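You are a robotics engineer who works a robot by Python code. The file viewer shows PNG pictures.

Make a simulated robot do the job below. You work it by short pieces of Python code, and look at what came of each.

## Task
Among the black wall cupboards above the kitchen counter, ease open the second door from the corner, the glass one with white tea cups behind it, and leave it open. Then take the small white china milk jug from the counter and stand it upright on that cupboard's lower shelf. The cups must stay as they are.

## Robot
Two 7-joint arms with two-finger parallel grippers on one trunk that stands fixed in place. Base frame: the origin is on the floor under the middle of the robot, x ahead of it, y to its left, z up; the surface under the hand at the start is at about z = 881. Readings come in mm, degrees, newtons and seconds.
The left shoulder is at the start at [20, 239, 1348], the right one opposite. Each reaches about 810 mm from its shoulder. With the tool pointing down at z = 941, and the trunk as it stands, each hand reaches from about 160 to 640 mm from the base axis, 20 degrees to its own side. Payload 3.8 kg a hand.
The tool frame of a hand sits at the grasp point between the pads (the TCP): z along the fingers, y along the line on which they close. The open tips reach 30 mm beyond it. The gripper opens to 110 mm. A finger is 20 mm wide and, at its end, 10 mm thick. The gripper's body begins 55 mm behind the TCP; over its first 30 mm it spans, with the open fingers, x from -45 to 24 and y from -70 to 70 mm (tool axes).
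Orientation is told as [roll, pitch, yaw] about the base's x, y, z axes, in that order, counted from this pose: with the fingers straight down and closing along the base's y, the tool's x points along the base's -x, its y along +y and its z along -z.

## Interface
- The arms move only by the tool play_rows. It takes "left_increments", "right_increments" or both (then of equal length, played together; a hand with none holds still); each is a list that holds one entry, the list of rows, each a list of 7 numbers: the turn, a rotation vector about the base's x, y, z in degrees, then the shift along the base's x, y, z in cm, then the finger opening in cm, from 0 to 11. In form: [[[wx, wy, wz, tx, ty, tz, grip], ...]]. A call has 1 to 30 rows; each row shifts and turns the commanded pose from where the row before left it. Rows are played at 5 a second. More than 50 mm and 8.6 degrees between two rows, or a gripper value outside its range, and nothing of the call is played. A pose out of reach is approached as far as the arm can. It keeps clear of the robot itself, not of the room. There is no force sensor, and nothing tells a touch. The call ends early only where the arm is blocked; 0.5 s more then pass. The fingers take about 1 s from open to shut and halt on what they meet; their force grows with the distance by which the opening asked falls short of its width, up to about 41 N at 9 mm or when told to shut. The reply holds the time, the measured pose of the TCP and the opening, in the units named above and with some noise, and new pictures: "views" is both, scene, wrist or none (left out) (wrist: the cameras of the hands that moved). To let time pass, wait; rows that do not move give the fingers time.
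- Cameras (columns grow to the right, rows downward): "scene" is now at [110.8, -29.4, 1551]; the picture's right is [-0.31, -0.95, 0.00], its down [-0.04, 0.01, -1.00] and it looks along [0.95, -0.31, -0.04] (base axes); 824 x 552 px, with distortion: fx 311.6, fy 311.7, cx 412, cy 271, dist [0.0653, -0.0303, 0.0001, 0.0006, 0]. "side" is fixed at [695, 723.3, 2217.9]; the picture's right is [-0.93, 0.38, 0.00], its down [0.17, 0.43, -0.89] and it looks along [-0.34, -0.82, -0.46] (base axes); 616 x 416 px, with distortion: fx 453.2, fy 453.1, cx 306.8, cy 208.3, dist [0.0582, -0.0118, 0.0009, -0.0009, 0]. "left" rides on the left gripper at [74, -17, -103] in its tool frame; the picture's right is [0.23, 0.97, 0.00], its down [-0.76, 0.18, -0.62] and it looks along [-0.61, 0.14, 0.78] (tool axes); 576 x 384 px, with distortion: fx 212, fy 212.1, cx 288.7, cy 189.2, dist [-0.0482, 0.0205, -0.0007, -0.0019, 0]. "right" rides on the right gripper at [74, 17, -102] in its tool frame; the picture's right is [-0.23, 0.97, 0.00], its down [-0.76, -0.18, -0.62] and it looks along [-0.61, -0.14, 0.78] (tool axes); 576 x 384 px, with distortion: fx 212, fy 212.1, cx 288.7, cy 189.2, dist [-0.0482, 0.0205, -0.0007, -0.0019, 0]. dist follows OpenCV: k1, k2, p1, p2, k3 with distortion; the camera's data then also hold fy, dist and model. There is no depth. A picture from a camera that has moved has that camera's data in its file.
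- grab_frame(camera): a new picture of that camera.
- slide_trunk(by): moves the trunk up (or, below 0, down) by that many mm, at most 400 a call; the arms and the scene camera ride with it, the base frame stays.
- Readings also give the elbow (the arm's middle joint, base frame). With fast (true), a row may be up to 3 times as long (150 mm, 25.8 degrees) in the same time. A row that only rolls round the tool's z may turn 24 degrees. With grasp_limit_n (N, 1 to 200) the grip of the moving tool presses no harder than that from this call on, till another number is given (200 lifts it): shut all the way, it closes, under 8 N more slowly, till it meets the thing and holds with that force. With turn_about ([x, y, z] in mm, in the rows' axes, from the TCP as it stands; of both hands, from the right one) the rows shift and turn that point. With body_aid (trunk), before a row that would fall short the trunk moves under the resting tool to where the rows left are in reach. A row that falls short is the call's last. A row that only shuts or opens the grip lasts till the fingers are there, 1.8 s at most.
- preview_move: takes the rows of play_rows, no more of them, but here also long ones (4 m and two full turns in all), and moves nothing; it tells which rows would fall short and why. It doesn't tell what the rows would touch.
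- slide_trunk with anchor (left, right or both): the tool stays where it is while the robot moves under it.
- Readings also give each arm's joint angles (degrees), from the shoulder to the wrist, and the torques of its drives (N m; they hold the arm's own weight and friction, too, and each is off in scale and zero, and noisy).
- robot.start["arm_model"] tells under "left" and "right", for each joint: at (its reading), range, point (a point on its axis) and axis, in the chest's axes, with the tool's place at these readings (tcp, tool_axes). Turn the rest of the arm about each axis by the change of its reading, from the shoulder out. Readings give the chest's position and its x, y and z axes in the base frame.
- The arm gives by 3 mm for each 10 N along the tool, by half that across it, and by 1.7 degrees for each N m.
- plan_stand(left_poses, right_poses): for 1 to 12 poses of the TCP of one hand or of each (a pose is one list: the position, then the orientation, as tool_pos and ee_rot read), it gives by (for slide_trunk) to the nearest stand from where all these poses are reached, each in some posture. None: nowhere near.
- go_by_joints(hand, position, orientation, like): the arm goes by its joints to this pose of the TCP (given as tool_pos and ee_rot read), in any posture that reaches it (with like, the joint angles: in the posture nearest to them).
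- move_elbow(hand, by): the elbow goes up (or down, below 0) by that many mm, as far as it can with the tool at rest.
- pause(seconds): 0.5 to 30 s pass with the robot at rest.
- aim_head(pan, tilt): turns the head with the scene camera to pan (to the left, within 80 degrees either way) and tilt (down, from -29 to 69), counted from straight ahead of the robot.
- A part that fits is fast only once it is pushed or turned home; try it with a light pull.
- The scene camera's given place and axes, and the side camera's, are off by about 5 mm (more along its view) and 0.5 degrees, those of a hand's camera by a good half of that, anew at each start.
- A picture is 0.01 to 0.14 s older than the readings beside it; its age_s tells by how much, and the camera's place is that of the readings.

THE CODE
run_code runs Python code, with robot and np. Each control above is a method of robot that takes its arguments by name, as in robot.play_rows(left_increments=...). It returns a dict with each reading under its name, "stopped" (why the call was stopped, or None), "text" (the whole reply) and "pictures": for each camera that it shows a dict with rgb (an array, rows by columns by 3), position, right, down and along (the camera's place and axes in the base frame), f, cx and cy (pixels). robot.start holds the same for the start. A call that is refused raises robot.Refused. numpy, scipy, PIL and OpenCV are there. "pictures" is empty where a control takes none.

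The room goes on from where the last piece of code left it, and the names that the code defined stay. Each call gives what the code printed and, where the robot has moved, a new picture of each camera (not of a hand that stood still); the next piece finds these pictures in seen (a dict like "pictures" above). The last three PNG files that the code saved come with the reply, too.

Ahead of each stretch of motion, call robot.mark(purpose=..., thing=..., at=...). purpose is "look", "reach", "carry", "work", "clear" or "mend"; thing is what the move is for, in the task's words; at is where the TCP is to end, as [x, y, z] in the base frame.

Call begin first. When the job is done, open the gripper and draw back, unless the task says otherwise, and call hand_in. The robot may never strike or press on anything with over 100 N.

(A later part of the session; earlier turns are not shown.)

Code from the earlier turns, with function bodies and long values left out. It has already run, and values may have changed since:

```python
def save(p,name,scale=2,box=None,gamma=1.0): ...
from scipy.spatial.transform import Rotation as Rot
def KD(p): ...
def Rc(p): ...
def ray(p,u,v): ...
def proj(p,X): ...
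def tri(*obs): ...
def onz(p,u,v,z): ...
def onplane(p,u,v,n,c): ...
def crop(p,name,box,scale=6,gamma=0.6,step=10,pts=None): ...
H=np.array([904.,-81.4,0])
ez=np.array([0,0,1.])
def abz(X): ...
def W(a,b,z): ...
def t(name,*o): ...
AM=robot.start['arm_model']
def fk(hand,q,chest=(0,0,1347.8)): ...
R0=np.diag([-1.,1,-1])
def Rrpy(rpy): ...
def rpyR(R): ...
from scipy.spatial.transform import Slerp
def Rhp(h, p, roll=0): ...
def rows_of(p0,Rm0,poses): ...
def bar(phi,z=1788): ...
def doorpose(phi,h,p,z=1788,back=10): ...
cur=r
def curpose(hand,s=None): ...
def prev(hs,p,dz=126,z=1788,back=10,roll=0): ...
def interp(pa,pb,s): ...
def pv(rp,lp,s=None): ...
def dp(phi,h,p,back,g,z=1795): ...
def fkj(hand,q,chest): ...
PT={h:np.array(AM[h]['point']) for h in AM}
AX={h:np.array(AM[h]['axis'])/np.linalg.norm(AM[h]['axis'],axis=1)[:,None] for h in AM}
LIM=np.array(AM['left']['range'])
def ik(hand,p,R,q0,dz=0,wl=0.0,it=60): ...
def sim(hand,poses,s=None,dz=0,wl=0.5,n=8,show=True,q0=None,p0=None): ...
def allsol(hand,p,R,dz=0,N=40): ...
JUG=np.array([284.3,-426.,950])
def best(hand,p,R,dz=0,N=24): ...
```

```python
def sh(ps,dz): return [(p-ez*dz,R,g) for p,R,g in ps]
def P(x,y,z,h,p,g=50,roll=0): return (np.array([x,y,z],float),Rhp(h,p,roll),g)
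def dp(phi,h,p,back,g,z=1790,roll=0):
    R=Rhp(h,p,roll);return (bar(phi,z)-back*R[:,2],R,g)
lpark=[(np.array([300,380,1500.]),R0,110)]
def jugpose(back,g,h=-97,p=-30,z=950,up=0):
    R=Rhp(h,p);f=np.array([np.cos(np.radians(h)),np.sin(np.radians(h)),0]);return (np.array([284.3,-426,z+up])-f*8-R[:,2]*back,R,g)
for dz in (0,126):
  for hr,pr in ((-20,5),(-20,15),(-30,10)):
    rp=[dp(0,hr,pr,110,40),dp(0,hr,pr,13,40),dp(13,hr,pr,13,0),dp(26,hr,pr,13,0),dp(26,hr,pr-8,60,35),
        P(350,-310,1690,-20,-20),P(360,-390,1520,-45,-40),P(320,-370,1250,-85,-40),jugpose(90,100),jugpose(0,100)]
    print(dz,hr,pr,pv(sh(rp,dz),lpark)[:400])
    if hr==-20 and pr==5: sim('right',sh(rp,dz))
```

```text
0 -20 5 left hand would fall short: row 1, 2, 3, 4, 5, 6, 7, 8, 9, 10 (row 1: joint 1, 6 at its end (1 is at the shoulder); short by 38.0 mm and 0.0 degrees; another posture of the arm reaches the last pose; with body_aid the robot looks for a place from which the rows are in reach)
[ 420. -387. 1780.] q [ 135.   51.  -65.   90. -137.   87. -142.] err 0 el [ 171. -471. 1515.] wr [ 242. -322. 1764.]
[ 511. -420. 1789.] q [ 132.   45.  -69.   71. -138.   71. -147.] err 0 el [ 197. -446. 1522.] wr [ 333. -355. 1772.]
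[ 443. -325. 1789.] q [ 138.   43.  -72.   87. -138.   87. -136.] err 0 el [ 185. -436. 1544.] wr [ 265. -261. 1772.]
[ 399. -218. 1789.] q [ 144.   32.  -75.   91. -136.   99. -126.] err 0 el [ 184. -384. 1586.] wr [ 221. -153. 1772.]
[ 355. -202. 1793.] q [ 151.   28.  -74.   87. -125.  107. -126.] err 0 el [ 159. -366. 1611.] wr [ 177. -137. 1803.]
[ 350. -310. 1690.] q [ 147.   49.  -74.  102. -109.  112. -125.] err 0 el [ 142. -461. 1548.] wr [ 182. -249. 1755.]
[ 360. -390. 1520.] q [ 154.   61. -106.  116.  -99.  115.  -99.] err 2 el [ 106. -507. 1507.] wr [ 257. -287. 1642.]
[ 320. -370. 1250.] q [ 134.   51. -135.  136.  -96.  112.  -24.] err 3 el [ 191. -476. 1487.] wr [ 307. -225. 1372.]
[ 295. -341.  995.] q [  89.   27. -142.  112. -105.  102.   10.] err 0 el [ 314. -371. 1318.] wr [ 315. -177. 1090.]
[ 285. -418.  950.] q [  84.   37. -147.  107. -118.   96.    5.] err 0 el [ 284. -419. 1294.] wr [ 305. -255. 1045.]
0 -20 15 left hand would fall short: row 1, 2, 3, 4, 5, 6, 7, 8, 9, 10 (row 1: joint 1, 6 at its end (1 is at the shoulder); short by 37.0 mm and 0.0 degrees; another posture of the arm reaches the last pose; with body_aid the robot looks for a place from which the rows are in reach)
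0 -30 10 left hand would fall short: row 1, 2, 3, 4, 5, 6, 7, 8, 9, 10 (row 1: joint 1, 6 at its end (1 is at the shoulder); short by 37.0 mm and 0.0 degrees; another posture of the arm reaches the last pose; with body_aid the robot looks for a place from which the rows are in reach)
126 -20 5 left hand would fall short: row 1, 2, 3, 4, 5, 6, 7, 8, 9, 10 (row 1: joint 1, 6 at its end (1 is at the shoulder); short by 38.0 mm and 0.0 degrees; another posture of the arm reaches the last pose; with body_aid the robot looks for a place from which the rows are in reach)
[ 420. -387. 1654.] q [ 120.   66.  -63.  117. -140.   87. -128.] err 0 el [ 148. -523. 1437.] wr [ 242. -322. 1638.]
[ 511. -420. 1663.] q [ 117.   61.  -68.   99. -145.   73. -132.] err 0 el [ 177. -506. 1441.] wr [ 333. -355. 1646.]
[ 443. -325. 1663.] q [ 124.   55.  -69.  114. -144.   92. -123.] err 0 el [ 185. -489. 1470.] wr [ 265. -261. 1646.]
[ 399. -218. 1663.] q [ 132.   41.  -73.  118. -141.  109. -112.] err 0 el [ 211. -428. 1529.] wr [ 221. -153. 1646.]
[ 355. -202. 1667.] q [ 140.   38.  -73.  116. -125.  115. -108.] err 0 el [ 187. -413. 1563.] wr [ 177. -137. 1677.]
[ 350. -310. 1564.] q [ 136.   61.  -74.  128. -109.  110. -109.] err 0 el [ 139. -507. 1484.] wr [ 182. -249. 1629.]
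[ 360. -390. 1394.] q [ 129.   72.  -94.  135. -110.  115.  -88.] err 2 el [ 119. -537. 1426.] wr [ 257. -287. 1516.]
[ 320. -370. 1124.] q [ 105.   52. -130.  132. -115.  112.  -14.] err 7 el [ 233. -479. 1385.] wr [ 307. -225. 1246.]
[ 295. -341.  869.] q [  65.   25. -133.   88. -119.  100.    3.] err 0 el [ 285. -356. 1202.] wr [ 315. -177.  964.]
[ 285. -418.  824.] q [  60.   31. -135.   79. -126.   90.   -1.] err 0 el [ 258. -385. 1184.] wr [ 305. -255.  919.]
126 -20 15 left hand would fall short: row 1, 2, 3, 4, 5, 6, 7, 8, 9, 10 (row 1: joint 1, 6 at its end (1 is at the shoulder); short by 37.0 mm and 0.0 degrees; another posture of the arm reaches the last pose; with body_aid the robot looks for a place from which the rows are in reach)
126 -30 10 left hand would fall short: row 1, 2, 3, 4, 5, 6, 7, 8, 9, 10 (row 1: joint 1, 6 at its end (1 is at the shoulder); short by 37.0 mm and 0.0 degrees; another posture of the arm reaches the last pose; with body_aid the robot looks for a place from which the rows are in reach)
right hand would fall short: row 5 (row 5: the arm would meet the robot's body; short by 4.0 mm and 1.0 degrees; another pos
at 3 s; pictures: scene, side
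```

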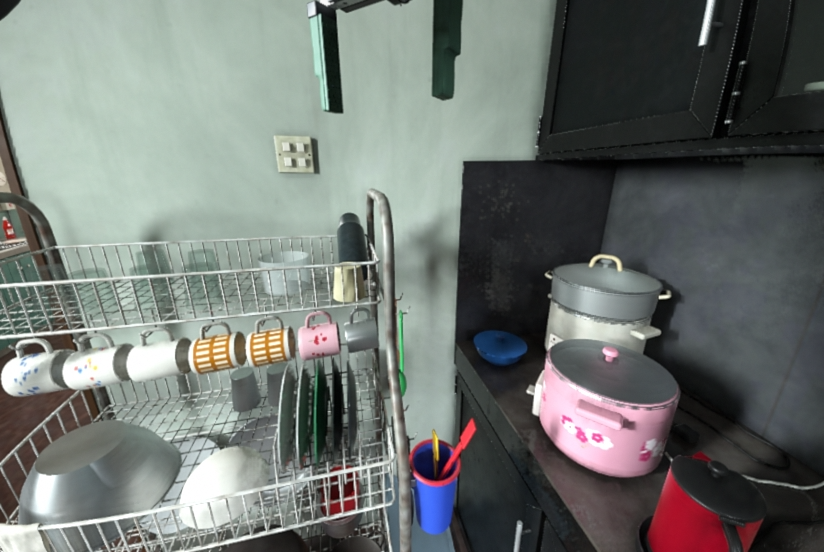

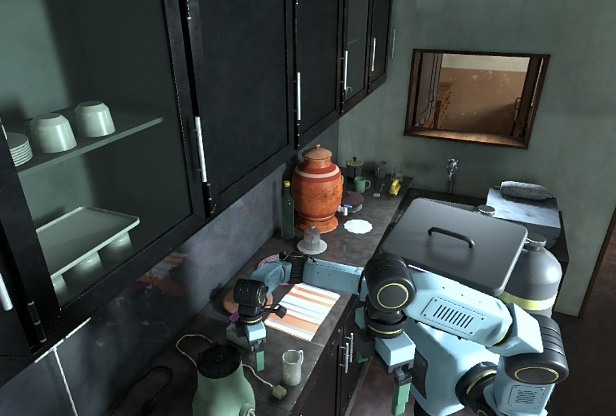

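```python
dz=126
rp=[dp(0,-18,5,110,40),dp(0,-18,5,13,40),dp(13,-18,5,13,0),dp(27,-18,5,13,0),dp(27,-18,0,55,35),
    P(350,-310,1690,-15,-15),P(380,-400,1520,-35,-35)]
for roll,pl,hl0,hl1 in ((180,5,-65,-65),(180,10,-70,-60),(0,5,-65,-65),(0,-10,-65,-65)):
    lp=[P(370,170,1765,-35,-40,70,roll/2),P(370,80,1780,hl0,pl,40,roll)]
    lp+=[lp[-1]]*5+[dp(27,hl0,pl,90,40,roll=roll),dp(27,hl0,pl,13,40,roll=roll)]
    lp+=[dp(ph,hl0+(hl1-hl0)*(ph-27)/60,pl,13,0,roll=roll) for ph in (40,50,60,70,80,87)]+[dp(87,hl1,pl,70,30,roll=roll),P(400,370,1700,-50,-5,30,roll)]
    print(roll,pl,hl0,hl1,pv(sh(rp,dz),sh(lp,dz))[:400])
    if (roll,pl) in ((180,5),(0,5)): sim('left',sh(lp[:2]+lp[7:],dz))
```

```text
180 5 -65 -65 left hand would fall short: row 1, 2, 3, 4, 5, 6, 7, 8, 9, 10, 11, 12, 13, 14, 15, 16, 17 (row 1: joint 6, 7 at its end (1 is at the shoulder); short by 50.0 mm and 88.0 degrees; another posture of the arm reaches the last pose; with body_aid the robot looks for a place from which the rows are in reach)
[ 370.  170. 1639.] q [ 119.   34.  -40.   93.  -87.  109. -172.] err 66 el [ 252.  404. 1501.] wr [ 249.  254. 1759.]
[ 370.   80. 1654.] q [ 109.   53.  -59.  115.  -79.   25. -172.] err 173 el [ 218.  480. 1434.] wr [ 295.  256. 1617.]
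[ 371. -133. 1656.] q [ 156.   17. -113.  101. -164.   11. -172.] err 186 el [ 161.  308. 1631.] wr [ 287.   37. 1632.]
[ 403. -202. 1663.] q [ 150.    5. -111.   84. -164.    8. -172.] err 71 el [ 191.  237. 1623.] wr [ 321.  -32. 1641.]
[ 386.  -87. 1663.] q [ 152.   25. -111.  102. -164.    5. -172.] err 69 el [ 170.  349. 1613.] wr [ 304.   83. 1643.]
[ 391.    2. 1663.] q [ 150.   39. -108.  104. -164.   -8. -172.] err 78 el [ 162.  421. 1574.] wr [ 314.  176. 1652.]
[ 411.   89. 1663.] q [ 144.   50. -103.   97. -164.  -28. -172.] err 119 el [ 162.  466. 1530.] wr [ 345.  273. 1667.]
[ 446.  171. 1663.] q [ 136.   53.  -96.   80. -164.  -51. -172.] err 154 el [ 174.  477. 1503.] wr [ 389.  369. 1680.]
[ 495.  246. 1663.] q [ 132.   48.  -96.   55. -164.  -72. -172.] err 164 el [ 201.  457. 1504.] wr [ 439.  447. 1684.]
[ 536.  293. 1663.] q [ 130.   39. -102.   33. -164.  -83. -172.] err 160 el [ 230.  421. 1513.] wr [ 474.  484. 1675.]
[ 512.  344. 1658.] q [ 131.   44. -104.   32. -164.  -88. -172.] err 135 el [ 215.  442. 1508.] wr [ 449.  534. 1669.]
[ 400.  370. 1574.] q [ 159.   72. -121.   73. -164.  -83. -172.] err 214 el [  78.  538. 1456.] wr [ 304.  574. 1648.]
180 10 -70 -60 left hand would fall short: row 1, 2, 3, 4, 5, 6, 7, 8, 9, 10, 11, 12, 13, 14, 15, 16, 17 (row 1: joint 6, 7 at its end (1 is at the shoulder); short by 50.0 mm and 88.0 degrees; another posture of the arm reaches the last pose; with body_aid the robot looks for a place from which the rows are in reach)
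0 5 -65 -65 left hand would fall short: row 17 (row 17: joint 3, 5 at its end (1 is at the shoulder); short by 91.0 mm and 12.0 degrees; another posture of the arm reaches the last pose; with body_aid the robot looks for a place from which the rows are in reach)
[ 370.  170. 1639.] q [ 167.   43. -114.   92.  -47.   71. -164.] err 2 el [  88.  439. 1593.] wr [ 251.  253. 1761.]
[ 370.   80. 1654.] q [ 133.   55.  -85.  112.  -57.   20. -172.] err 0 el [ 171.  485. 1494.] wr [ 290.  252. 1637.]
[ 371. -133. 1656.] q [ 167.   11. -127.  100.  -55.  -17. -143.] err 0 el [ 112.  278. 1656.] wr [ 291.   39. 1640.]
[ 403. -202. 1663.] q [ 158.    1. -121.   83.  -56.  -11. -143.] err 0 el [ 157.  218. 1640.] wr [ 323.  -31. 1646.]
[ 386.  -87. 1663.] q [ 159.   22. -119.  101.  -64.   -8. -145.] err 0 el [ 145.  336. 1630.] wr [ 306.   84. 1646.]
[ 391.    2. 1663.] q [ 137.   41.  -91.  106.  -73.   14. -155.] err 0 el [ 200.  429. 1538.] wr [ 311.  173. 1646.]
[ 411.   89. 1663.] q [ 113.   49.  -62.  103.  -67.   33. -172.] err 1 el [ 228.  464. 1452.] wr [ 331.  260. 1646.]
[ 446.  171. 1663.] q [  86.   30.  -13.   93.  -85.   70. -172.] err 9 el [ 303.  396. 1359.] wr [ 366.  343. 1646.]
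[ 495.  246. 1663.] q [  88.   24.    1.   76.  -89.   85. -172.] err 24 el [ 315.  372. 1368.] wr [ 415.  418. 1646.]
[ 536.  293. 1663.] q [  95.   25.    2.   56.  -90.   89. -172.] err 37 el [ 308.  376. 1402.] wr [ 456.  465. 1646.]
[ 512.  344. 1658.] q [  95.   29.    7.   55.  -89.   96. -172.] err 38 el [ 297.  398. 1402.] wr [ 432.  516. 1641.]
[ 400.  370. 1574.] q [  72.   39.   19.   99.  -89.  103. -172.] err 34 el [ 262.  448. 1300.] wr [ 278.  515. 1591.]
0 -10 -65 -65 left hand would fall short: row 13, 14, 15, 16, 17 (row 13: joint 7 at its end (1 is at the shoulder); short by 66.0 mm and 0.0 degrees; another posture of the arm reaches the last pose; with body_aid the robot looks for a place from which the rows are in reach)
at 3 s; pictures: scene, side
```

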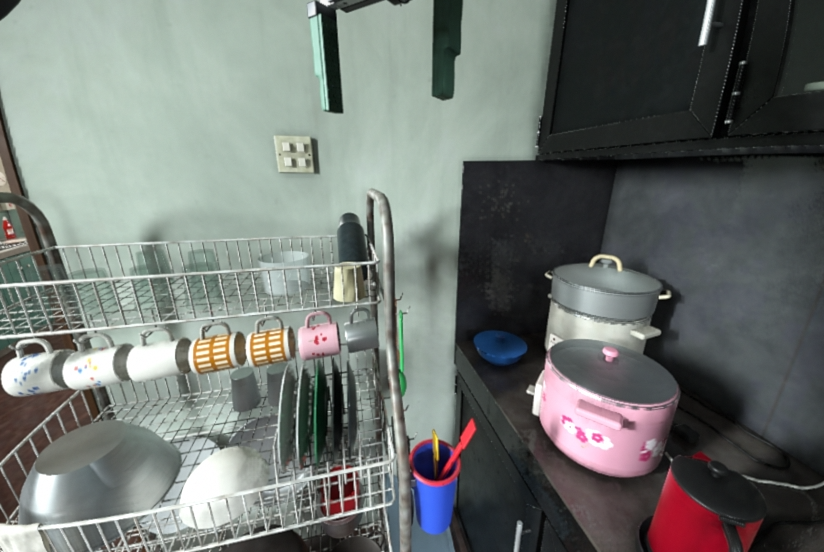

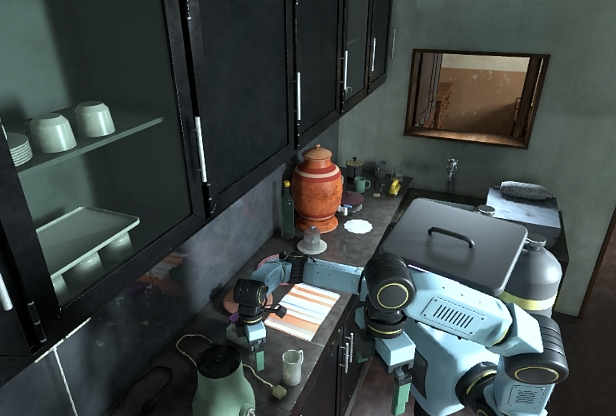

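```python
for roll,pl,hl0,hl1 in ((-180,5,-65,-65),(-180,0,-70,-65),(-180,-8,-65,-65),(-180,10,-70,-60)):
    lp=[P(370,170,1765,-35,-40,70,roll/2),P(370,80,1780,hl0,pl,40,roll)]
    lp+=[lp[-1]]*5+[dp(27,hl0,pl,90,40,roll=roll),dp(27,hl0,pl,13,40,roll=roll)]
    lp+=[dp(ph,hl0+(hl1-hl0)*(ph-27)/60,pl,13,0,roll=roll) for ph in (40,50,60,70,80,87)]+[dp(87,hl1,pl,70,30,roll=roll),P(400,370,1700,-50,-5,30,roll)]
    print(roll,pl,hl0,hl1,pv(sh(rp,dz),sh(lp,dz))[:400])
    if pl in (5,-8): sim('left',sh(lp[:2]+lp[7:],dz))
```

```text
-180 5 -65 -65 every row is in reach
[ 370.  170. 1639.] q [ 170.   42. -119.   92.  -44.   70.  -76.] err 9 el [  79.  435. 1598.] wr [ 252.  253. 1760.]
[ 370.   80. 1654.] q [ 153.   53. -110.  112.  -16.   13.  -27.] err 0 el [ 128.  481. 1534.] wr [ 290.  252. 1638.]
[ 371. -133. 1656.] q [ 155.   18. -112.  100.  -10.   -8.  -20.] err 0 el [ 165.  310. 1629.] wr [ 291.   39. 1640.]
[ 403. -202. 1663.] q [ 149.    5. -110.   83.   -9.   -5.  -21.] err 0 el [ 193.  237. 1621.] wr [ 323.  -31. 1646.]
[ 386.  -87. 1663.] q [ 152.   25. -110.  101.  -11.   -3.  -24.] err 0 el [ 172.  349. 1612.] wr [ 306.   84. 1646.]
[ 391.    2. 1663.] q [ 150.   39. -109.  106.  -14.    5.  -27.] err 0 el [ 161.  422. 1575.] wr [ 311.  173. 1646.]
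[ 411.   89. 1663.] q [ 144.   51. -104.  103.  -17.   18.  -31.] err 0 el [ 157.  472. 1526.] wr [ 331.  261. 1646.]
[ 446.  171. 1663.] q [135.  57. -96.  93. -17.  33. -38.] err 0 el [ 163.  494. 1487.] wr [ 366.  343. 1646.]
[ 495.  246. 1663.] q [127.  56. -91.  76. -14.  48. -47.] err 0 el [ 183.  490. 1472.] wr [ 415.  418. 1646.]
[ 536.  293. 1663.] q [123.  50. -88.  56. -13.  61. -52.] err 0 el [ 211.  467. 1475.] wr [ 456.  465. 1646.]
[ 512.  344. 1658.] q [123.  55. -86.  55. -14.  67. -52.] err 0 el [ 193.  486. 1464.] wr [ 432.  516. 1641.]
[ 400.  370. 1574.] q [133.  85. -90.  99. -38.  55. -28.] err 0 el [  63.  557. 1388.] wr [ 278.  515. 1591.]
-180 0 -70 -65 every row is in reach
-180 -8 -65 -65 every row is in reach
[ 370.  170. 1639.] q [ 170.   42. -119.   92.  -44.   70.  -76.] err 9 el [  79.  435. 1598.] wr [ 252.  253. 1760.]
[ 370.   80. 1654.] q [ 158.   49. -113.  104.  -20.   29.  -20.] err 0 el [ 118.  463. 1560.] wr [ 291.  251. 1681.]
[ 371. -133. 1677.] q [ 158.   14. -111.   87.  -20.   15.   -6.] err 0 el [ 150.  293. 1639.] wr [ 292.   37. 1703.]
[ 403. -202. 1666.] q [ 152.    2. -110.   73.  -23.   16.   -5.] err 0 el [ 183.  224. 1627.] wr [ 324.  -32. 1692.]
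[ 386.  -87. 1666.] q [ 154.   22. -109.   92.  -27.   17.   -5.] err 0 el [ 163.  336. 1622.] wr [ 307.   83. 1692.]
[ 391.    2. 1666.] q [ 151.   36. -105.   97.  -30.   25.   -9.] err 0 el [ 161.  408. 1585.] wr [ 311.  172. 1692.]
[ 411.   89. 1666.] q [144.  47. -99.  94. -31.  36. -16.] err 0 el [ 165.  455. 1540.] wr [ 332.  259. 1692.]
[ 446.  171. 1666.] q [136.  52. -92.  84. -29.  49. -26.] err 0 el [ 173.  475. 1507.] wr [ 366.  342. 1692.]
[ 495.  246. 1666.] q [130.  50. -88.  65. -27.  63. -37.] err 0 el [ 195.  467. 1496.] wr [ 415.  417. 1692.]
[ 536.  293. 1666.] q [127.  42. -86.  42. -26.  77. -46.] err 0 el [ 226.  433. 1504.] wr [ 457.  463. 1692.]
[ 512.  344. 1674.] q [129.  44. -84.  35. -27.  85. -47.] err 0 el [ 216.  441. 1508.] wr [ 433.  515. 1700.]
[ 400.  370. 1574.] q [129.  85. -85.  99. -38.  55. -28.] err 0 el [  64.  557. 1386.] wr [ 278.  515. 1591.]
-180 10 -70 -60 every row is in reach
at 3 s; pictures: scene, side
```

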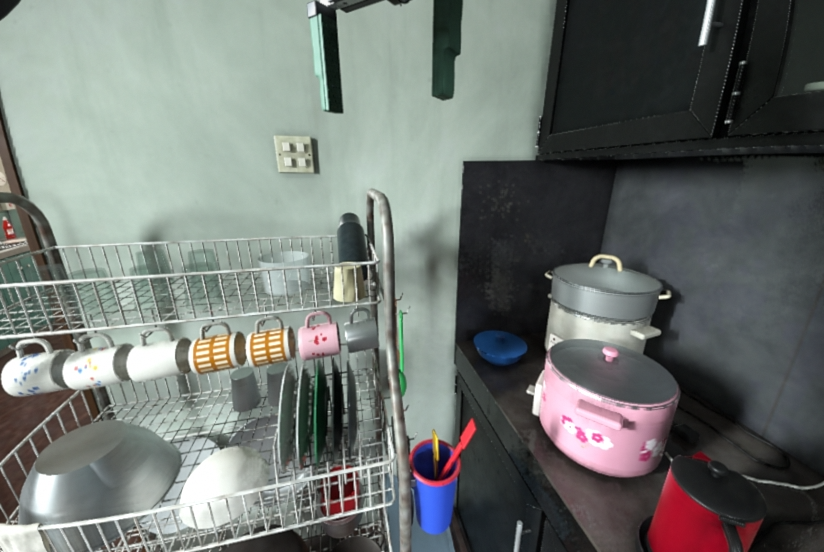

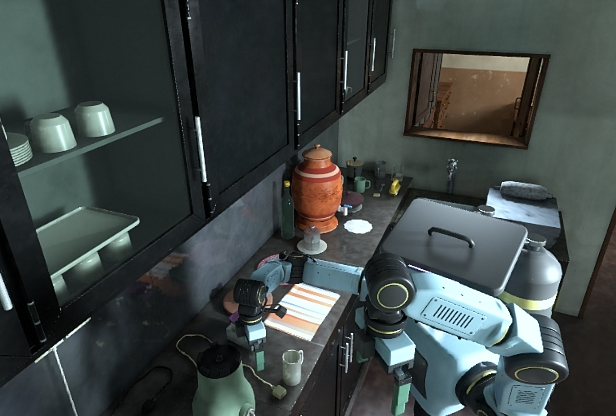

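```python
from scipy.interpolate import CubicSpline, PchipInterpolator
from scipy.spatial.transform import RotationSpline
def path(start,wps,v=42.,w=7.6,n=None,ramp=3):
    pts=[start]+list(wps)
    d=[max(np.linalg.norm(b[0]-a[0])/v,np.degrees(Rot.from_matrix(b[1]@a[1].T).magnitude())/w,1e-3) for a,b in zip(pts,pts[1:])]
    u=np.r_[0,np.cumsum(d)]
    cs=CubicSpline(u,np.array([p[0] for p in pts]),bc_type='natural')
    rs=RotationSpline(u,Rot.from_matrix(np.array([p[1] for p in pts]))) if len(pts)>2 else Slerp(u,Rot.from_matrix(np.array([p[1] for p in pts])))
    U=np.linspace(0,u[-1],600);X=cs(U);Q=rs(U)
    ds=np.maximum(np.linalg.norm(np.diff(X,axis=0),axis=1)/v,np.degrees((Q[1:]*Q[:-1].inv()).magnitude())/w)+1e-9
    s=np.r_[0,np.cumsum(ds)]
    def prof(n): 
        k=np.arange(n);return np.minimum(1,np.minimum(k+1,n-k)/(ramp+0.0))
    if n is None:
        n=1
        while prof(n).sum()<s[-1]: n+=1
    f=np.cumsum(prof(n));f=f/f[-1]*s[-1]
    uu=np.clip(np.interp(f,s,U),0,u[-1]);G=np.interp(uu,u,[p[2] for p in pts])
    return [(cs(a),rs(a).as_matrix(),g) for a,g in zip(uu,G)]
def here(hand,g=None): 
    return (*curpose(hand),cur[hand+'_opening'] if g is None else g)
def show(o):
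    print('stopped',o['stopped'],'t',o['time_s'])
    for h in ('left','right'):
        R=Rrpy(o[h+'_ee_rot']);z=R[:,2]
        print(h,o[h+'_tool_pos'],'h %.1f p %.1f'%(np.degrees(np.arctan2(z[1],z[0])),np.degrees(np.arcsin(z[2]))),'open',o[h+'_opening'],'q',o[h+'_joint angles'],'tau',o[h+'_joint torques'],'el',o[h+'_elbow'])
    print('chest',o['chest position'])
def mk(rp,lp):
    n=max(len(rp or []),len(lp or []));kw={}
    if rp: kw['right_increments']=[rows_of(*curpose('right'),rp+[rp[-1]]*(n-len(rp)))]
    if lp: kw['left_increments']=[rows_of(*curpose('left'),lp+[lp[-1]]*(n-len(lp)))]
    return kw
def play(rp=None,lp=None,check=True,**k):
    global cur
    kw=mk(rp,lp)
    if check:
        tx=robot.preview_move(**kw)['text']
        if 'every row is in reach' not in tx: print('NOT PLAYED',tx);return None
    cur=robot.play_rows(**kw,**k);show(cur);return cur
pre=dp(0,-20,5,85,40)
robot.mark(purpose='look',thing='handle of the glass door',at=[464.8,-240.6,1274.8])
cur=robot.aim_head(pan=-28,tilt=-4)
robot.mark(purpose='reach',thing='handle of the glass door',at=list(pre[0]))
cur=robot.slide_trunk(by=126);show(cur)
S3=robot.grab_frame(camera='scene')['pictures']['scene']
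pp=path(here('right',110),[pre])
print(len(pp),pre[0])
o=play(pp)
save(S3,'s3.png',2,gamma=0.6)
```

```text
stopped None t 7.2
left [360.2, 238.9, 1731.4] h -44.8 p -89.9 open 109.9 q [166.7, 17.9, -145.3, 61.5, -24.6, 115.0, -158.5] tau [8.49, -2.26, 2.15, -4.53, -0.05, 0.19, 0.0] el [114.5, 324.3, 1769.8]
right [465.6, -238.9, 1399.8] h 179.9 p -89.9 open 109.8 q [91.8, 44.1, -71.8, 95.5, -86.7, 109.2, -127.7] tau [10.54, -0.82, 4.41, -1.27, -0.1, -0.06, 0.22] el [273.3, -443.0, 1491.5]
chest [0.1, -1.1, 1473.6]
15 [ 443.3 -395.4 1782.6]
stopped None t 10.9
left [360.2, 239.1, 1731.7] h 0.2 p -89.9 open 109.9 q [166.7, 17.9, -145.3, 61.6, -24.6, 115.0, -158.5] tau [8.52, -1.46, 1.93, -4.26, -0.13, 0.11, 0.08] el [116.8, 321.9, 1771.4]
right [441.2, -394.5, 1782.3] h -19.9 p 5.1 open 40.2 q [122.8, 65.9, -68.9, 113.1, -140.7, 82.0, -127.9] tau [6.1, -7.7, 2.99, -3.88, -0.84, -0.96, 0.27] el [147.1, -523.3, 1569.0]
chest [-0.4, -0.2, 1473.5]
at 11 s; pictures: scene, right, left, side, s3.png
```

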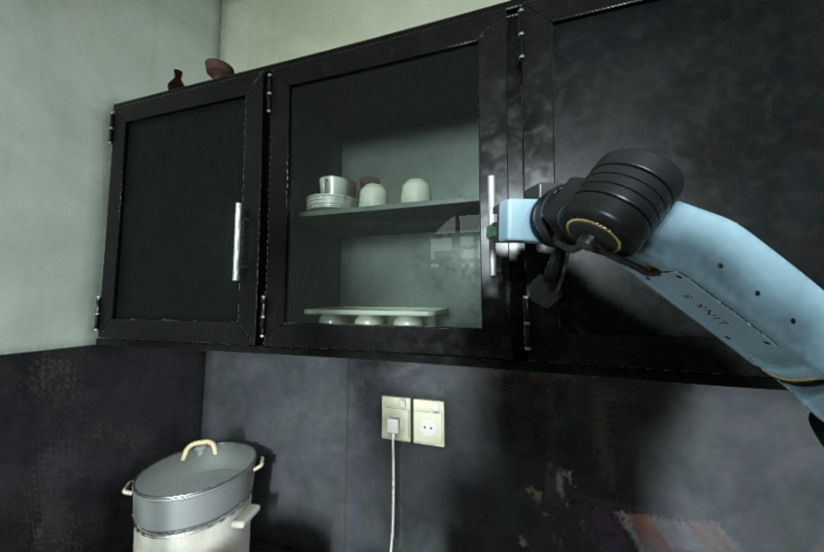

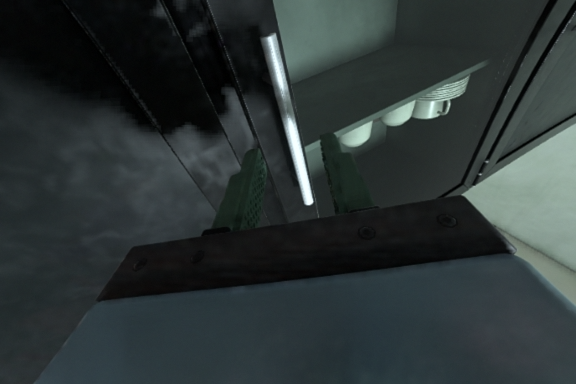

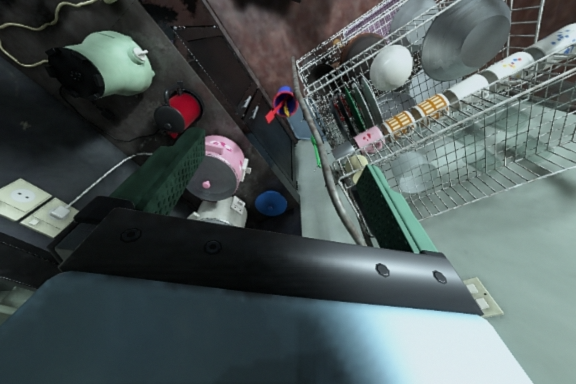

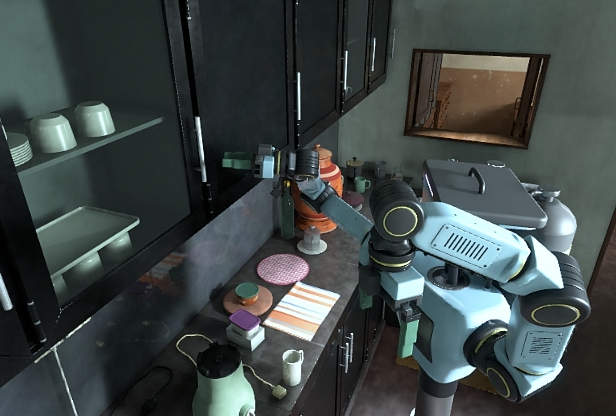

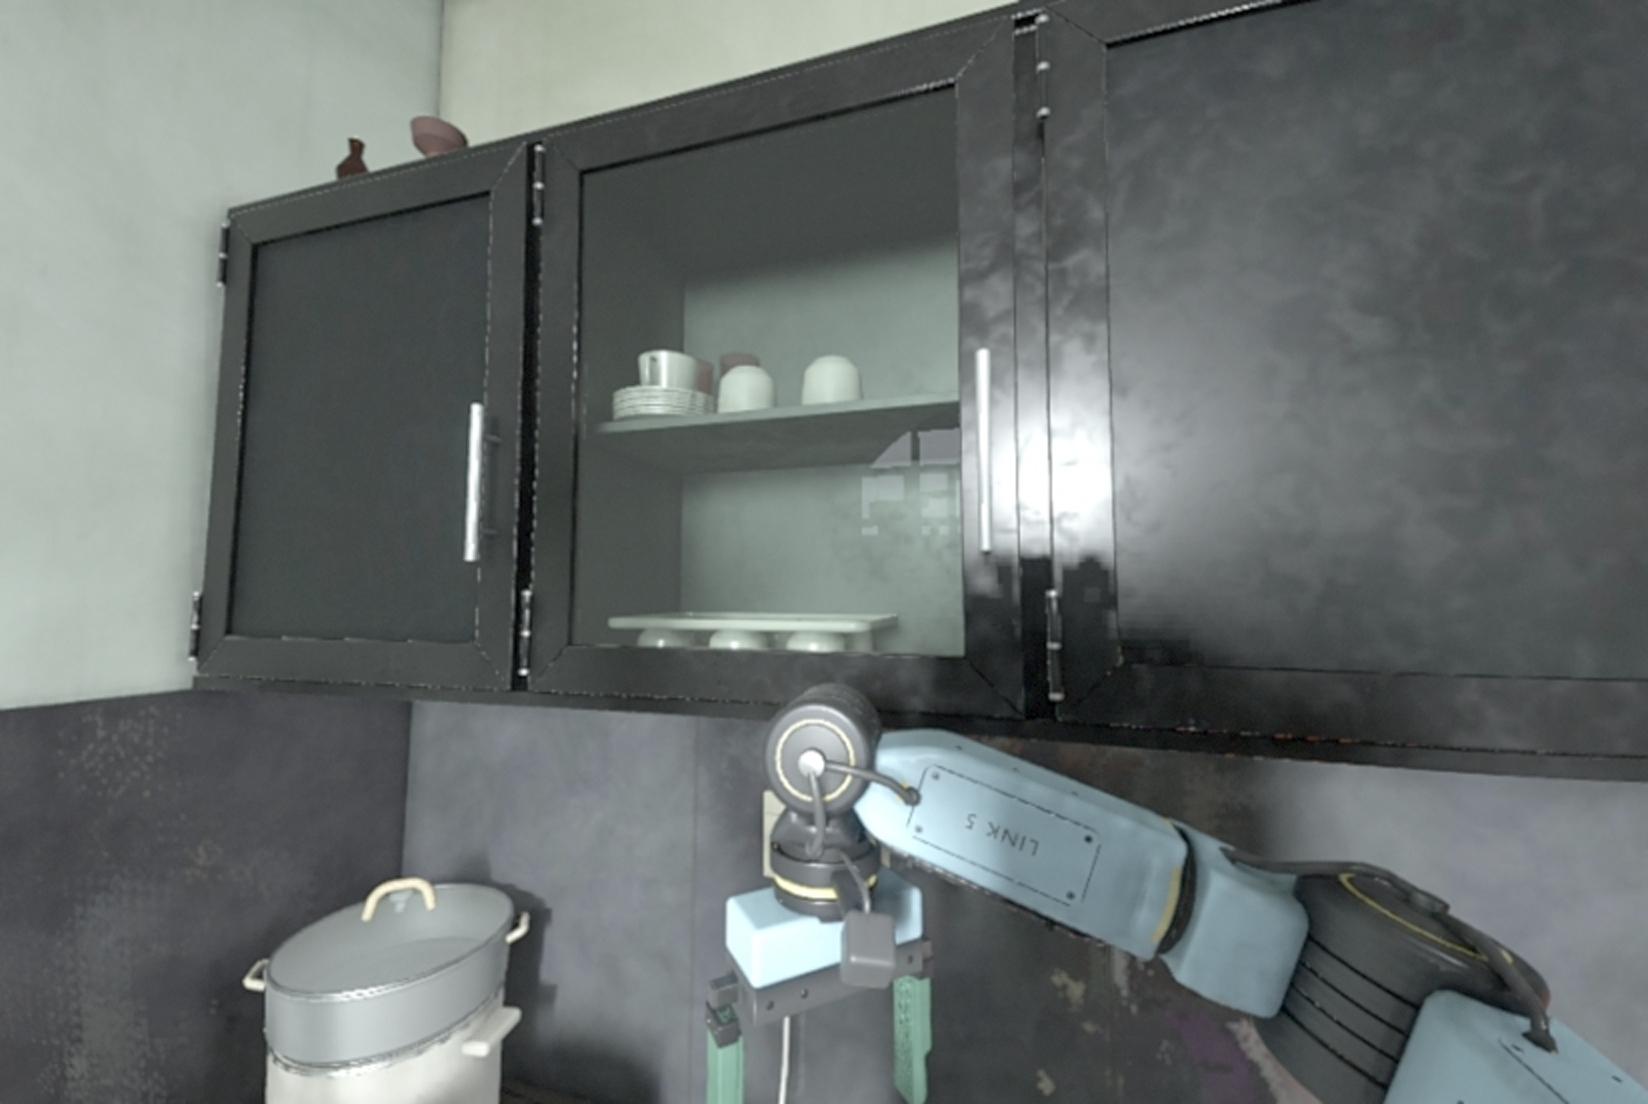

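```python
R1=seen['right'];S4=seen['scene']
crop(R1,'a.png',(220,20,380,230),5,pts=proj(R1,[bar(0,1720),bar(0,1898),bar(0,1790)]))
crop(S3,'b.png',(470,160,540,370),5,pts=proj(S3,[bar(0,1720),bar(0,1898)]))
crop(S3,'c.png',(245,60,300,350),4,pts=proj(S3,[W(0,0,1590),W(0,0,1683),W(0,0,2150)]))
```

```text
at 11 s; pictures: a.png, b.png, c.png
```

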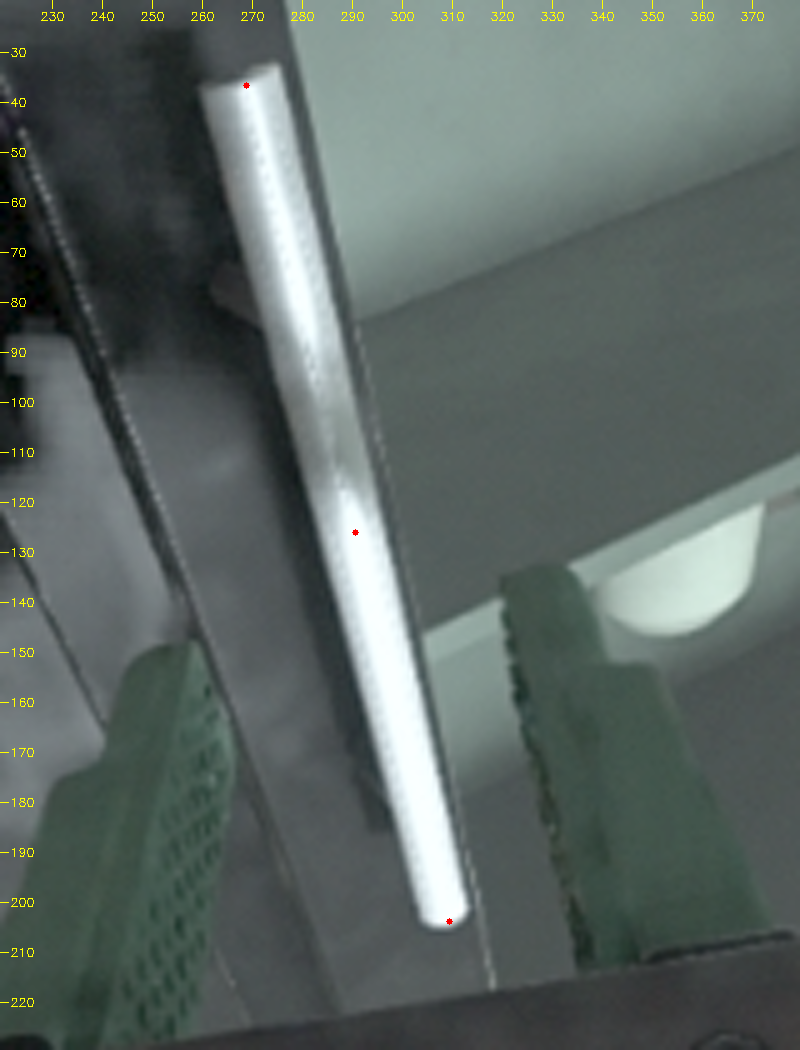

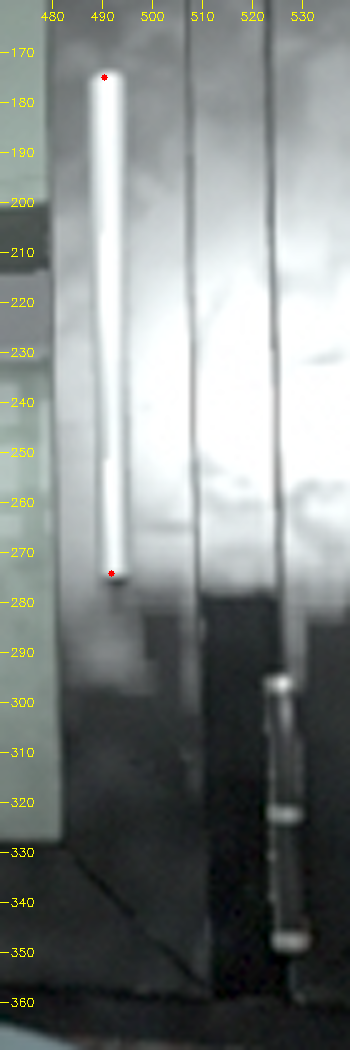

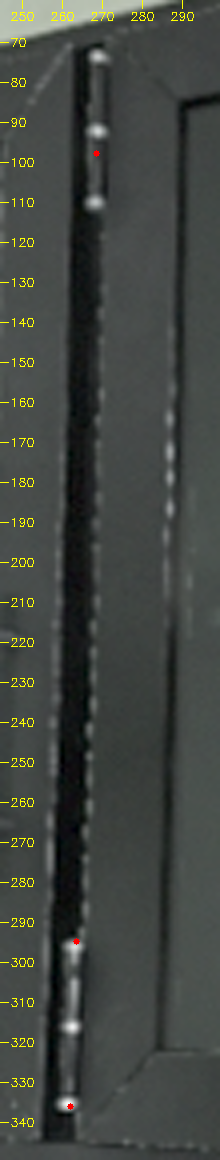

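```python
BAR=W(512.8,-27,0)
g0=dp(0,-20,5,11,34)
robot.mark(purpose='reach',thing='handle of the glass door',at=list(g0[0]))
pp=path(here('right',40),[g0],v=24,ramp=2)
pp+=[(g0[0],g0[1],0)]
o=play(pp,grasp_limit_n=28)
```

```text
stopped None t 13.6
left [359.7, 238.6, 1731.9] h 0.2 p -89.9 open 109.9 q [166.7, 17.9, -145.3, 61.6, -24.6, 115.0, -158.5] tau [8.64, -1.77, 2.0, -4.51, -0.08, 0.11, 0.04] el [116.8, 321.9, 1771.4]
right [514.4, -423.3, 1791.0] h -20.1 p 4.9 open 11.9 q [119.0, 60.5, -70.5, 97.8, -144.4, 71.5, -131.2] tau [7.36, -8.98, 3.14, -1.57, -0.53, -1.62, 0.28] el [174.8, -506.2, 1570.7]
chest [-0.8, -0.7, 1473.5]
at 14 s; pictures: scene, right, side
```

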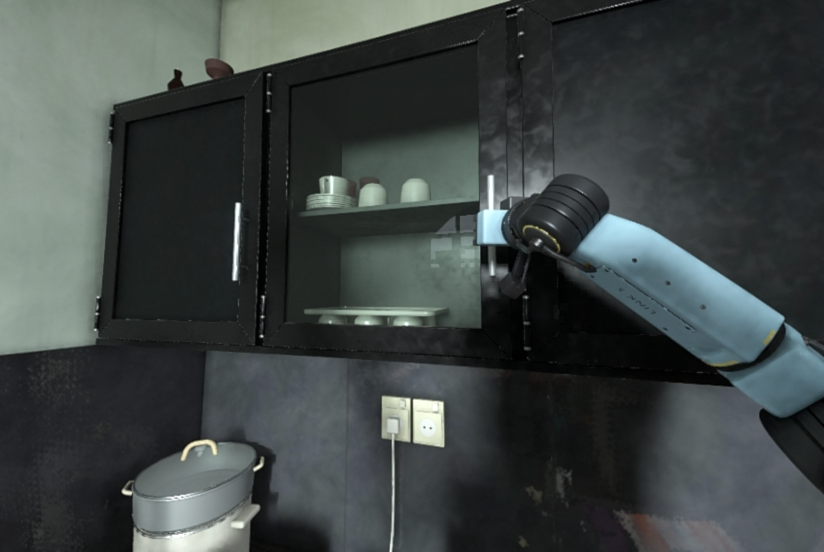

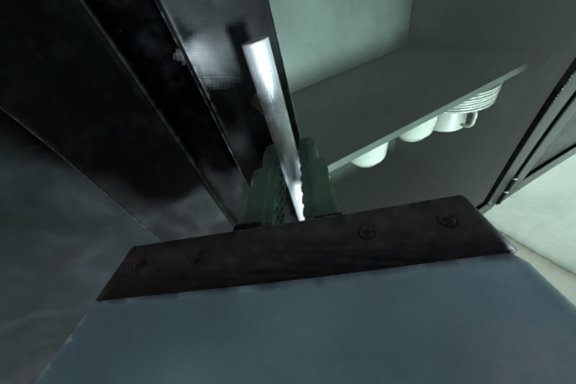

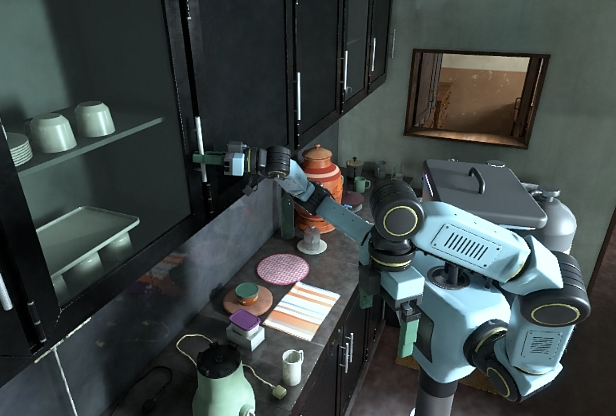

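```python
R2=seen['right']
inc=np.array([.35,.7,1.1,1.5,1.9,2.3,2.5,2.5,2.5,2.5,2.5,2.3,1.9,1.4,.8,.35]);ph=np.cumsum(inc)*27/inc.sum()
off=np.array(cur['right_tool_pos'])-dp(0,-20,5,11,0)[0]
pp=[(dp(f,-20,5,11,0)[0]+off,Rhp(-20,5),0) for f in ph]
robot.mark(purpose='work',thing='glass cupboard door',at=list(pp[-1][0]))
o=play(pp)
print(pp[-1][0])
```

```text
stopped None t 17.2
left [359.4, 239.8, 1732.5] h -44.8 p -89.9 open 109.9 q [166.6, 17.8, -145.2, 61.3, -24.6, 115.2, -158.6] tau [8.13, -2.59, 2.11, -4.69, -0.08, 0.17, -0.01] el [115.3, 323.3, 1773.5]
right [400.1, -210.2, 1790.5] h -20.3 p 5.3 open 11.9 q [140.9, 40.6, -84.2, 117.2, -135.5, 104.0, -105.4] tau [5.36, -3.86, 1.94, -5.07, -0.36, -0.53, 0.29] el [182.2, -427.7, 1682.2]
chest [-0.7, 0.3, 1472.5]
[ 400.1 -212.6 1791. ]
at 17 s; pictures: scene, right, side
```

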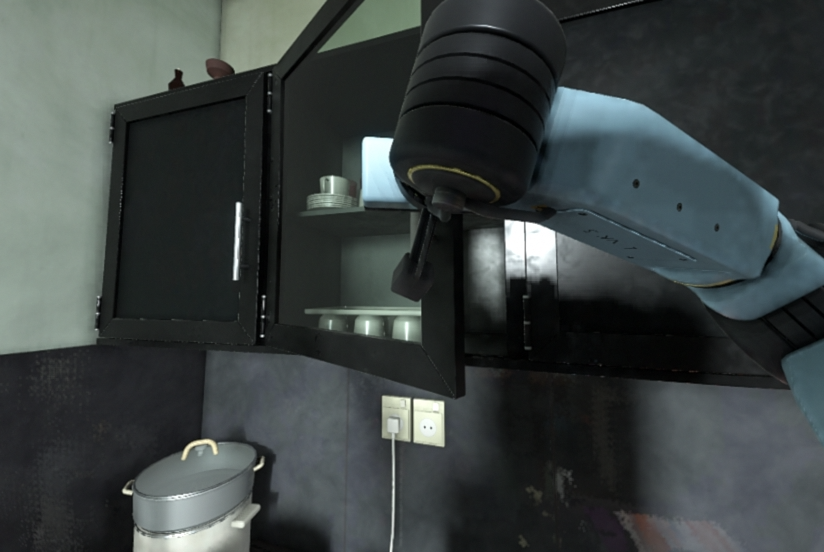

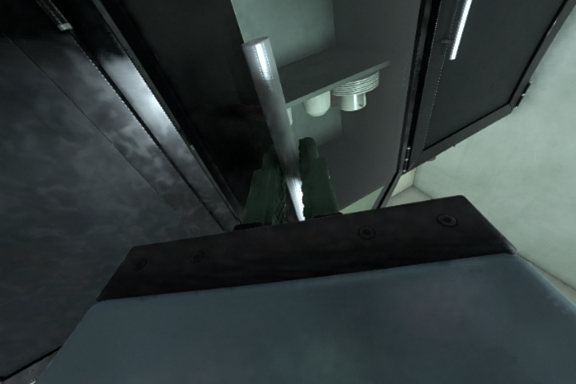

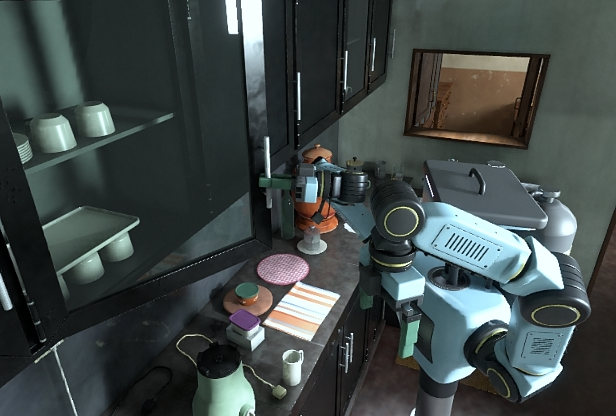

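```python
R3=seen['right'];D3=seen['side']
bar27=np.array(cur['right_tool_pos'])+11*Rrpy(cur['right_ee_rot'])[:,2]
print(bar27,np.linalg.norm((bar27-H)[:2]))
s0=here('right',29)
pp=[s0]+path(s0,[P(362,-197,1787,-20,3,29),P(334,-245,1762,-18,-11,35),P(345,-360,1660,-20,-28,60)],v=32,w=6,ramp=3)
for p in pp: print(np.round(p[0]),np.round(p[0]+30*p[1][:,2]),round(p[2]))
robot.mark(purpose='clear',thing='handle of the glass door',at=list(pp[-1][0]))
o=play(pp)
```

```text
[ 410.4 -214.  1791.5] 511.1271205621641
[ 400. -210. 1790.] [ 428. -221. 1793.] 29
[ 391. -206. 1790.] [ 419. -216. 1793.] 29
[ 372. -198. 1789.] [ 400. -209. 1791.] 29
[ 347. -204. 1782.] [ 376. -214. 1782.] 31
[ 338. -224. 1772.] [ 366. -233. 1769.] 33
[ 334. -248. 1760.] [ 362. -258. 1754.] 36
[ 332. -274. 1744.] [ 360. -283. 1735.] 41
[ 333. -297. 1725.] [ 360. -306. 1714.] 45
[ 336. -319. 1704.] [ 362. -328. 1692.] 50
[ 340. -340. 1682.] [ 366. -349. 1669.] 55
[ 343. -353. 1667.] [ 369. -362. 1654.] 58
[ 345. -360. 1660.] [ 370. -369. 1646.] 60
stopped None t 20.5
left [361.2, 238.9, 1732.0] h -44.8 p -89.9 open 109.9 q [166.6, 17.9, -145.2, 61.3, -24.6, 115.2, -158.6] tau [8.82, -1.95, 2.05, -4.26, -0.09, 0.09, 0.05] el [115.3, 323.3, 1773.5]
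right [345.5, -361.1, 1657.8] h -19.2 p -28.2 open 60.2 q [139.6, 71.2, -79.7, 127.4, -102.5, 106.1, -115.9] tau [4.54, -9.06, 2.37, -5.72, -0.87, -0.77, 0.24] el [99.5, -535.2, 1579.6]
chest [1.0, 0.2, 1473.4]
at 21 s; pictures: scene, right, side
```

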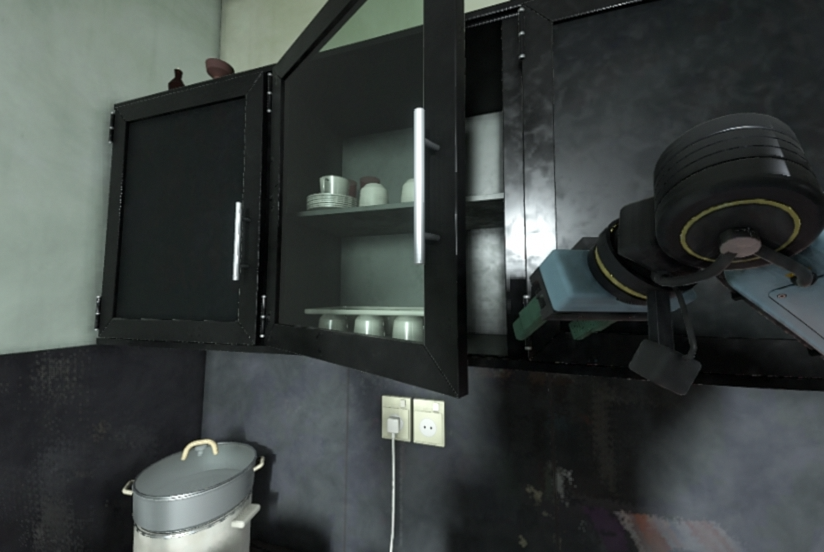

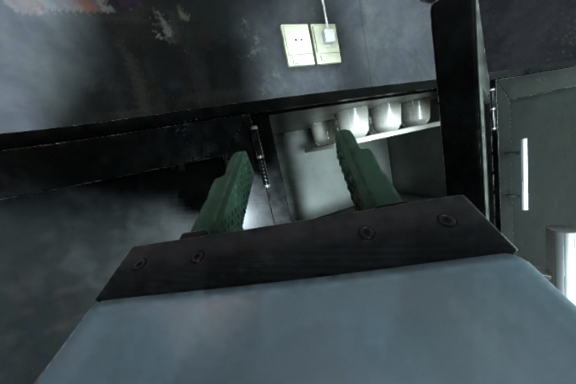

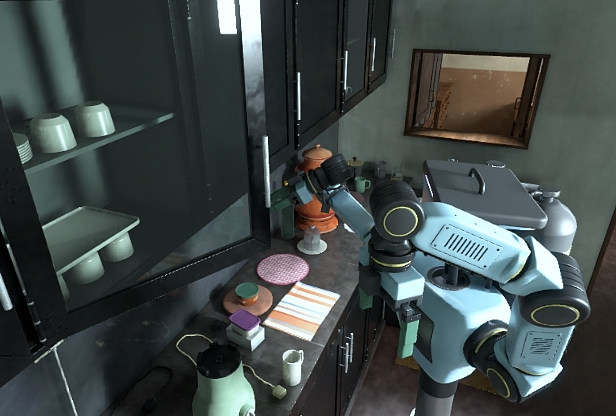

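```python
S5=seen['scene'];D5=seen['side'];R5=seen['right']
crop(S5,'a.png',(395,95,475,275),5,pts=proj(S5,[bar(27,1720),bar(27,1898)]))
crop(D5,'b.png',(240,125,300,220),8,pts=proj(D5,[bar(27,1720),bar(27,1898)]))
crop(R5,'c.png',(230,80,450,230),6,gamma=0.7)
def jugpose(back,g,h=-97,p=-28,z=948,up=0,short=8):
    R=Rhp(h,p);f=np.array([np.cos(np.radians(h)),np.sin(np.radians(h)),0]);return (np.array([JUG[0],JUG[1],z+up])-f*short-R[:,2]*back,R,g)
lpre=dp(27,-65,-8,75,40,z=1805,roll=-180)
lp=path(here('left',110),[P(365,110,1775,-35,-42,75,-110),lpre])
rp=path(here('right',60),[P(360,-410,1400,-45,-42,80),P(315,-375,1160,-82,-38,100),jugpose(85,100,up=10)])
n=max(len(lp),len(rp));print(len(lp),len(rp))
lp=path(here('left',110),[P(365,110,1775,-35,-42,75,-110),lpre],n=n)
rp=path(here('right',60),[P(360,-410,1400,-45,-42,80),P(315,-375,1160,-82,-38,100),jugpose(85,100,up=10)],n=n)
print(robot.preview_move(**mk(rp,lp))['text'])
sim('left',lp[2::3]+[lp[-1]],dz=126,n=3);sim('right',rp[2::3]+[rp[-1]],dz=126,n=3)
print(np.degrees(Rot.from_matrix(lpre[1]@R0.T).as_rotvec()))
```

```text
23 19
every row is in reach
[ 361.  226. 1739.] q [ 168.   21. -142.   64.  -22.  109. -142.] err 0 el [ 107.  340. 1769.] wr [ 346.  252. 1926.]
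[ 362.  205. 1749.] q [ 170.   28. -135.   72.  -25.   96. -117.] err 7 el [  92.  373. 1760.] wr [ 316.  257. 1920.]
[ 363.  175. 1759.] q [ 170.   34. -123.   82.  -35.   84.  -87.] err 6 el [  85.  400. 1747.] wr [ 276.  240. 1912.]
[ 364.  125. 1772.] q [ 170.   34. -118.   87.  -41.   72.  -58.] err 1 el [  83.  396. 1750.] wr [ 251.  202. 1903.]
[ 368.   51. 1786.] q [ 167.   29. -115.   86.  -37.   60.  -36.] err 0 el [  99.  369. 1759.] wr [ 257.  157. 1898.]
[ 371.  -30. 1798.] q [ 161.   23. -110.   85.  -32.   45.  -21.] err 0 el [ 129.  342. 1761.] wr [ 277.  112. 1882.]
[ 375. -116. 1811.] q [ 156.   16. -108.   83.  -28.   26.   -6.] err 0 el [ 157.  300. 1761.] wr [ 294.   51. 1853.]
[ 377. -147. 1815.] q [ 155.   12. -108.   81.  -27.   19.   -0.] err 0 el [ 163.  278. 1762.] wr [ 297.   24. 1842.]
[ 353. -378. 1596.] q [ 134.   76.  -84.  134. -107.  106. -110.] err 0 el [  93. -545. 1549.] wr [ 206. -311. 1696.]
[ 361. -399. 1502.] q [ 125.   82.  -91.  140. -115.  104. -100.] err 0 el [  82. -554. 1517.] wr [ 235. -317. 1618.]
[ 360. -410. 1406.] q [ 114.   82. -101.  142. -126.  105.  -84.] err 0 el [  88. -554. 1498.] wr [ 259. -311. 1533.]
[ 347. -404. 1310.] q [ 101.   75. -110.  142. -135.  109.  -58.] err 0 el [ 132. -542. 1485.] wr [ 275. -284. 1439.]
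[ 326. -387. 1217.] q [  87.   62. -116.  134. -137.  114.  -31.] err 0 el [ 195. -510. 1451.] wr [ 287. -248. 1341.]
[ 309. -368. 1124.] q [  73.   48. -119.  119. -134.  115.  -12.] err 0 el [ 239. -462. 1392.] wr [ 298. -214. 1236.]
[ 298. -349. 1029.] q [  61.   35. -120.   97. -131.  111.   -3.] err 0 el [ 257. -401. 1324.] wr [ 310. -185. 1124.]
[ 294. -344.  998.] q [  57.   30. -120.   87. -129.  109.   -2.] err 0 el [ 258. -377. 1302.] wr [ 315. -177. 1087.]
[-80.  51.  92.]
at 21 s; pictures: scene, side, a.png, b.png, c.png
```

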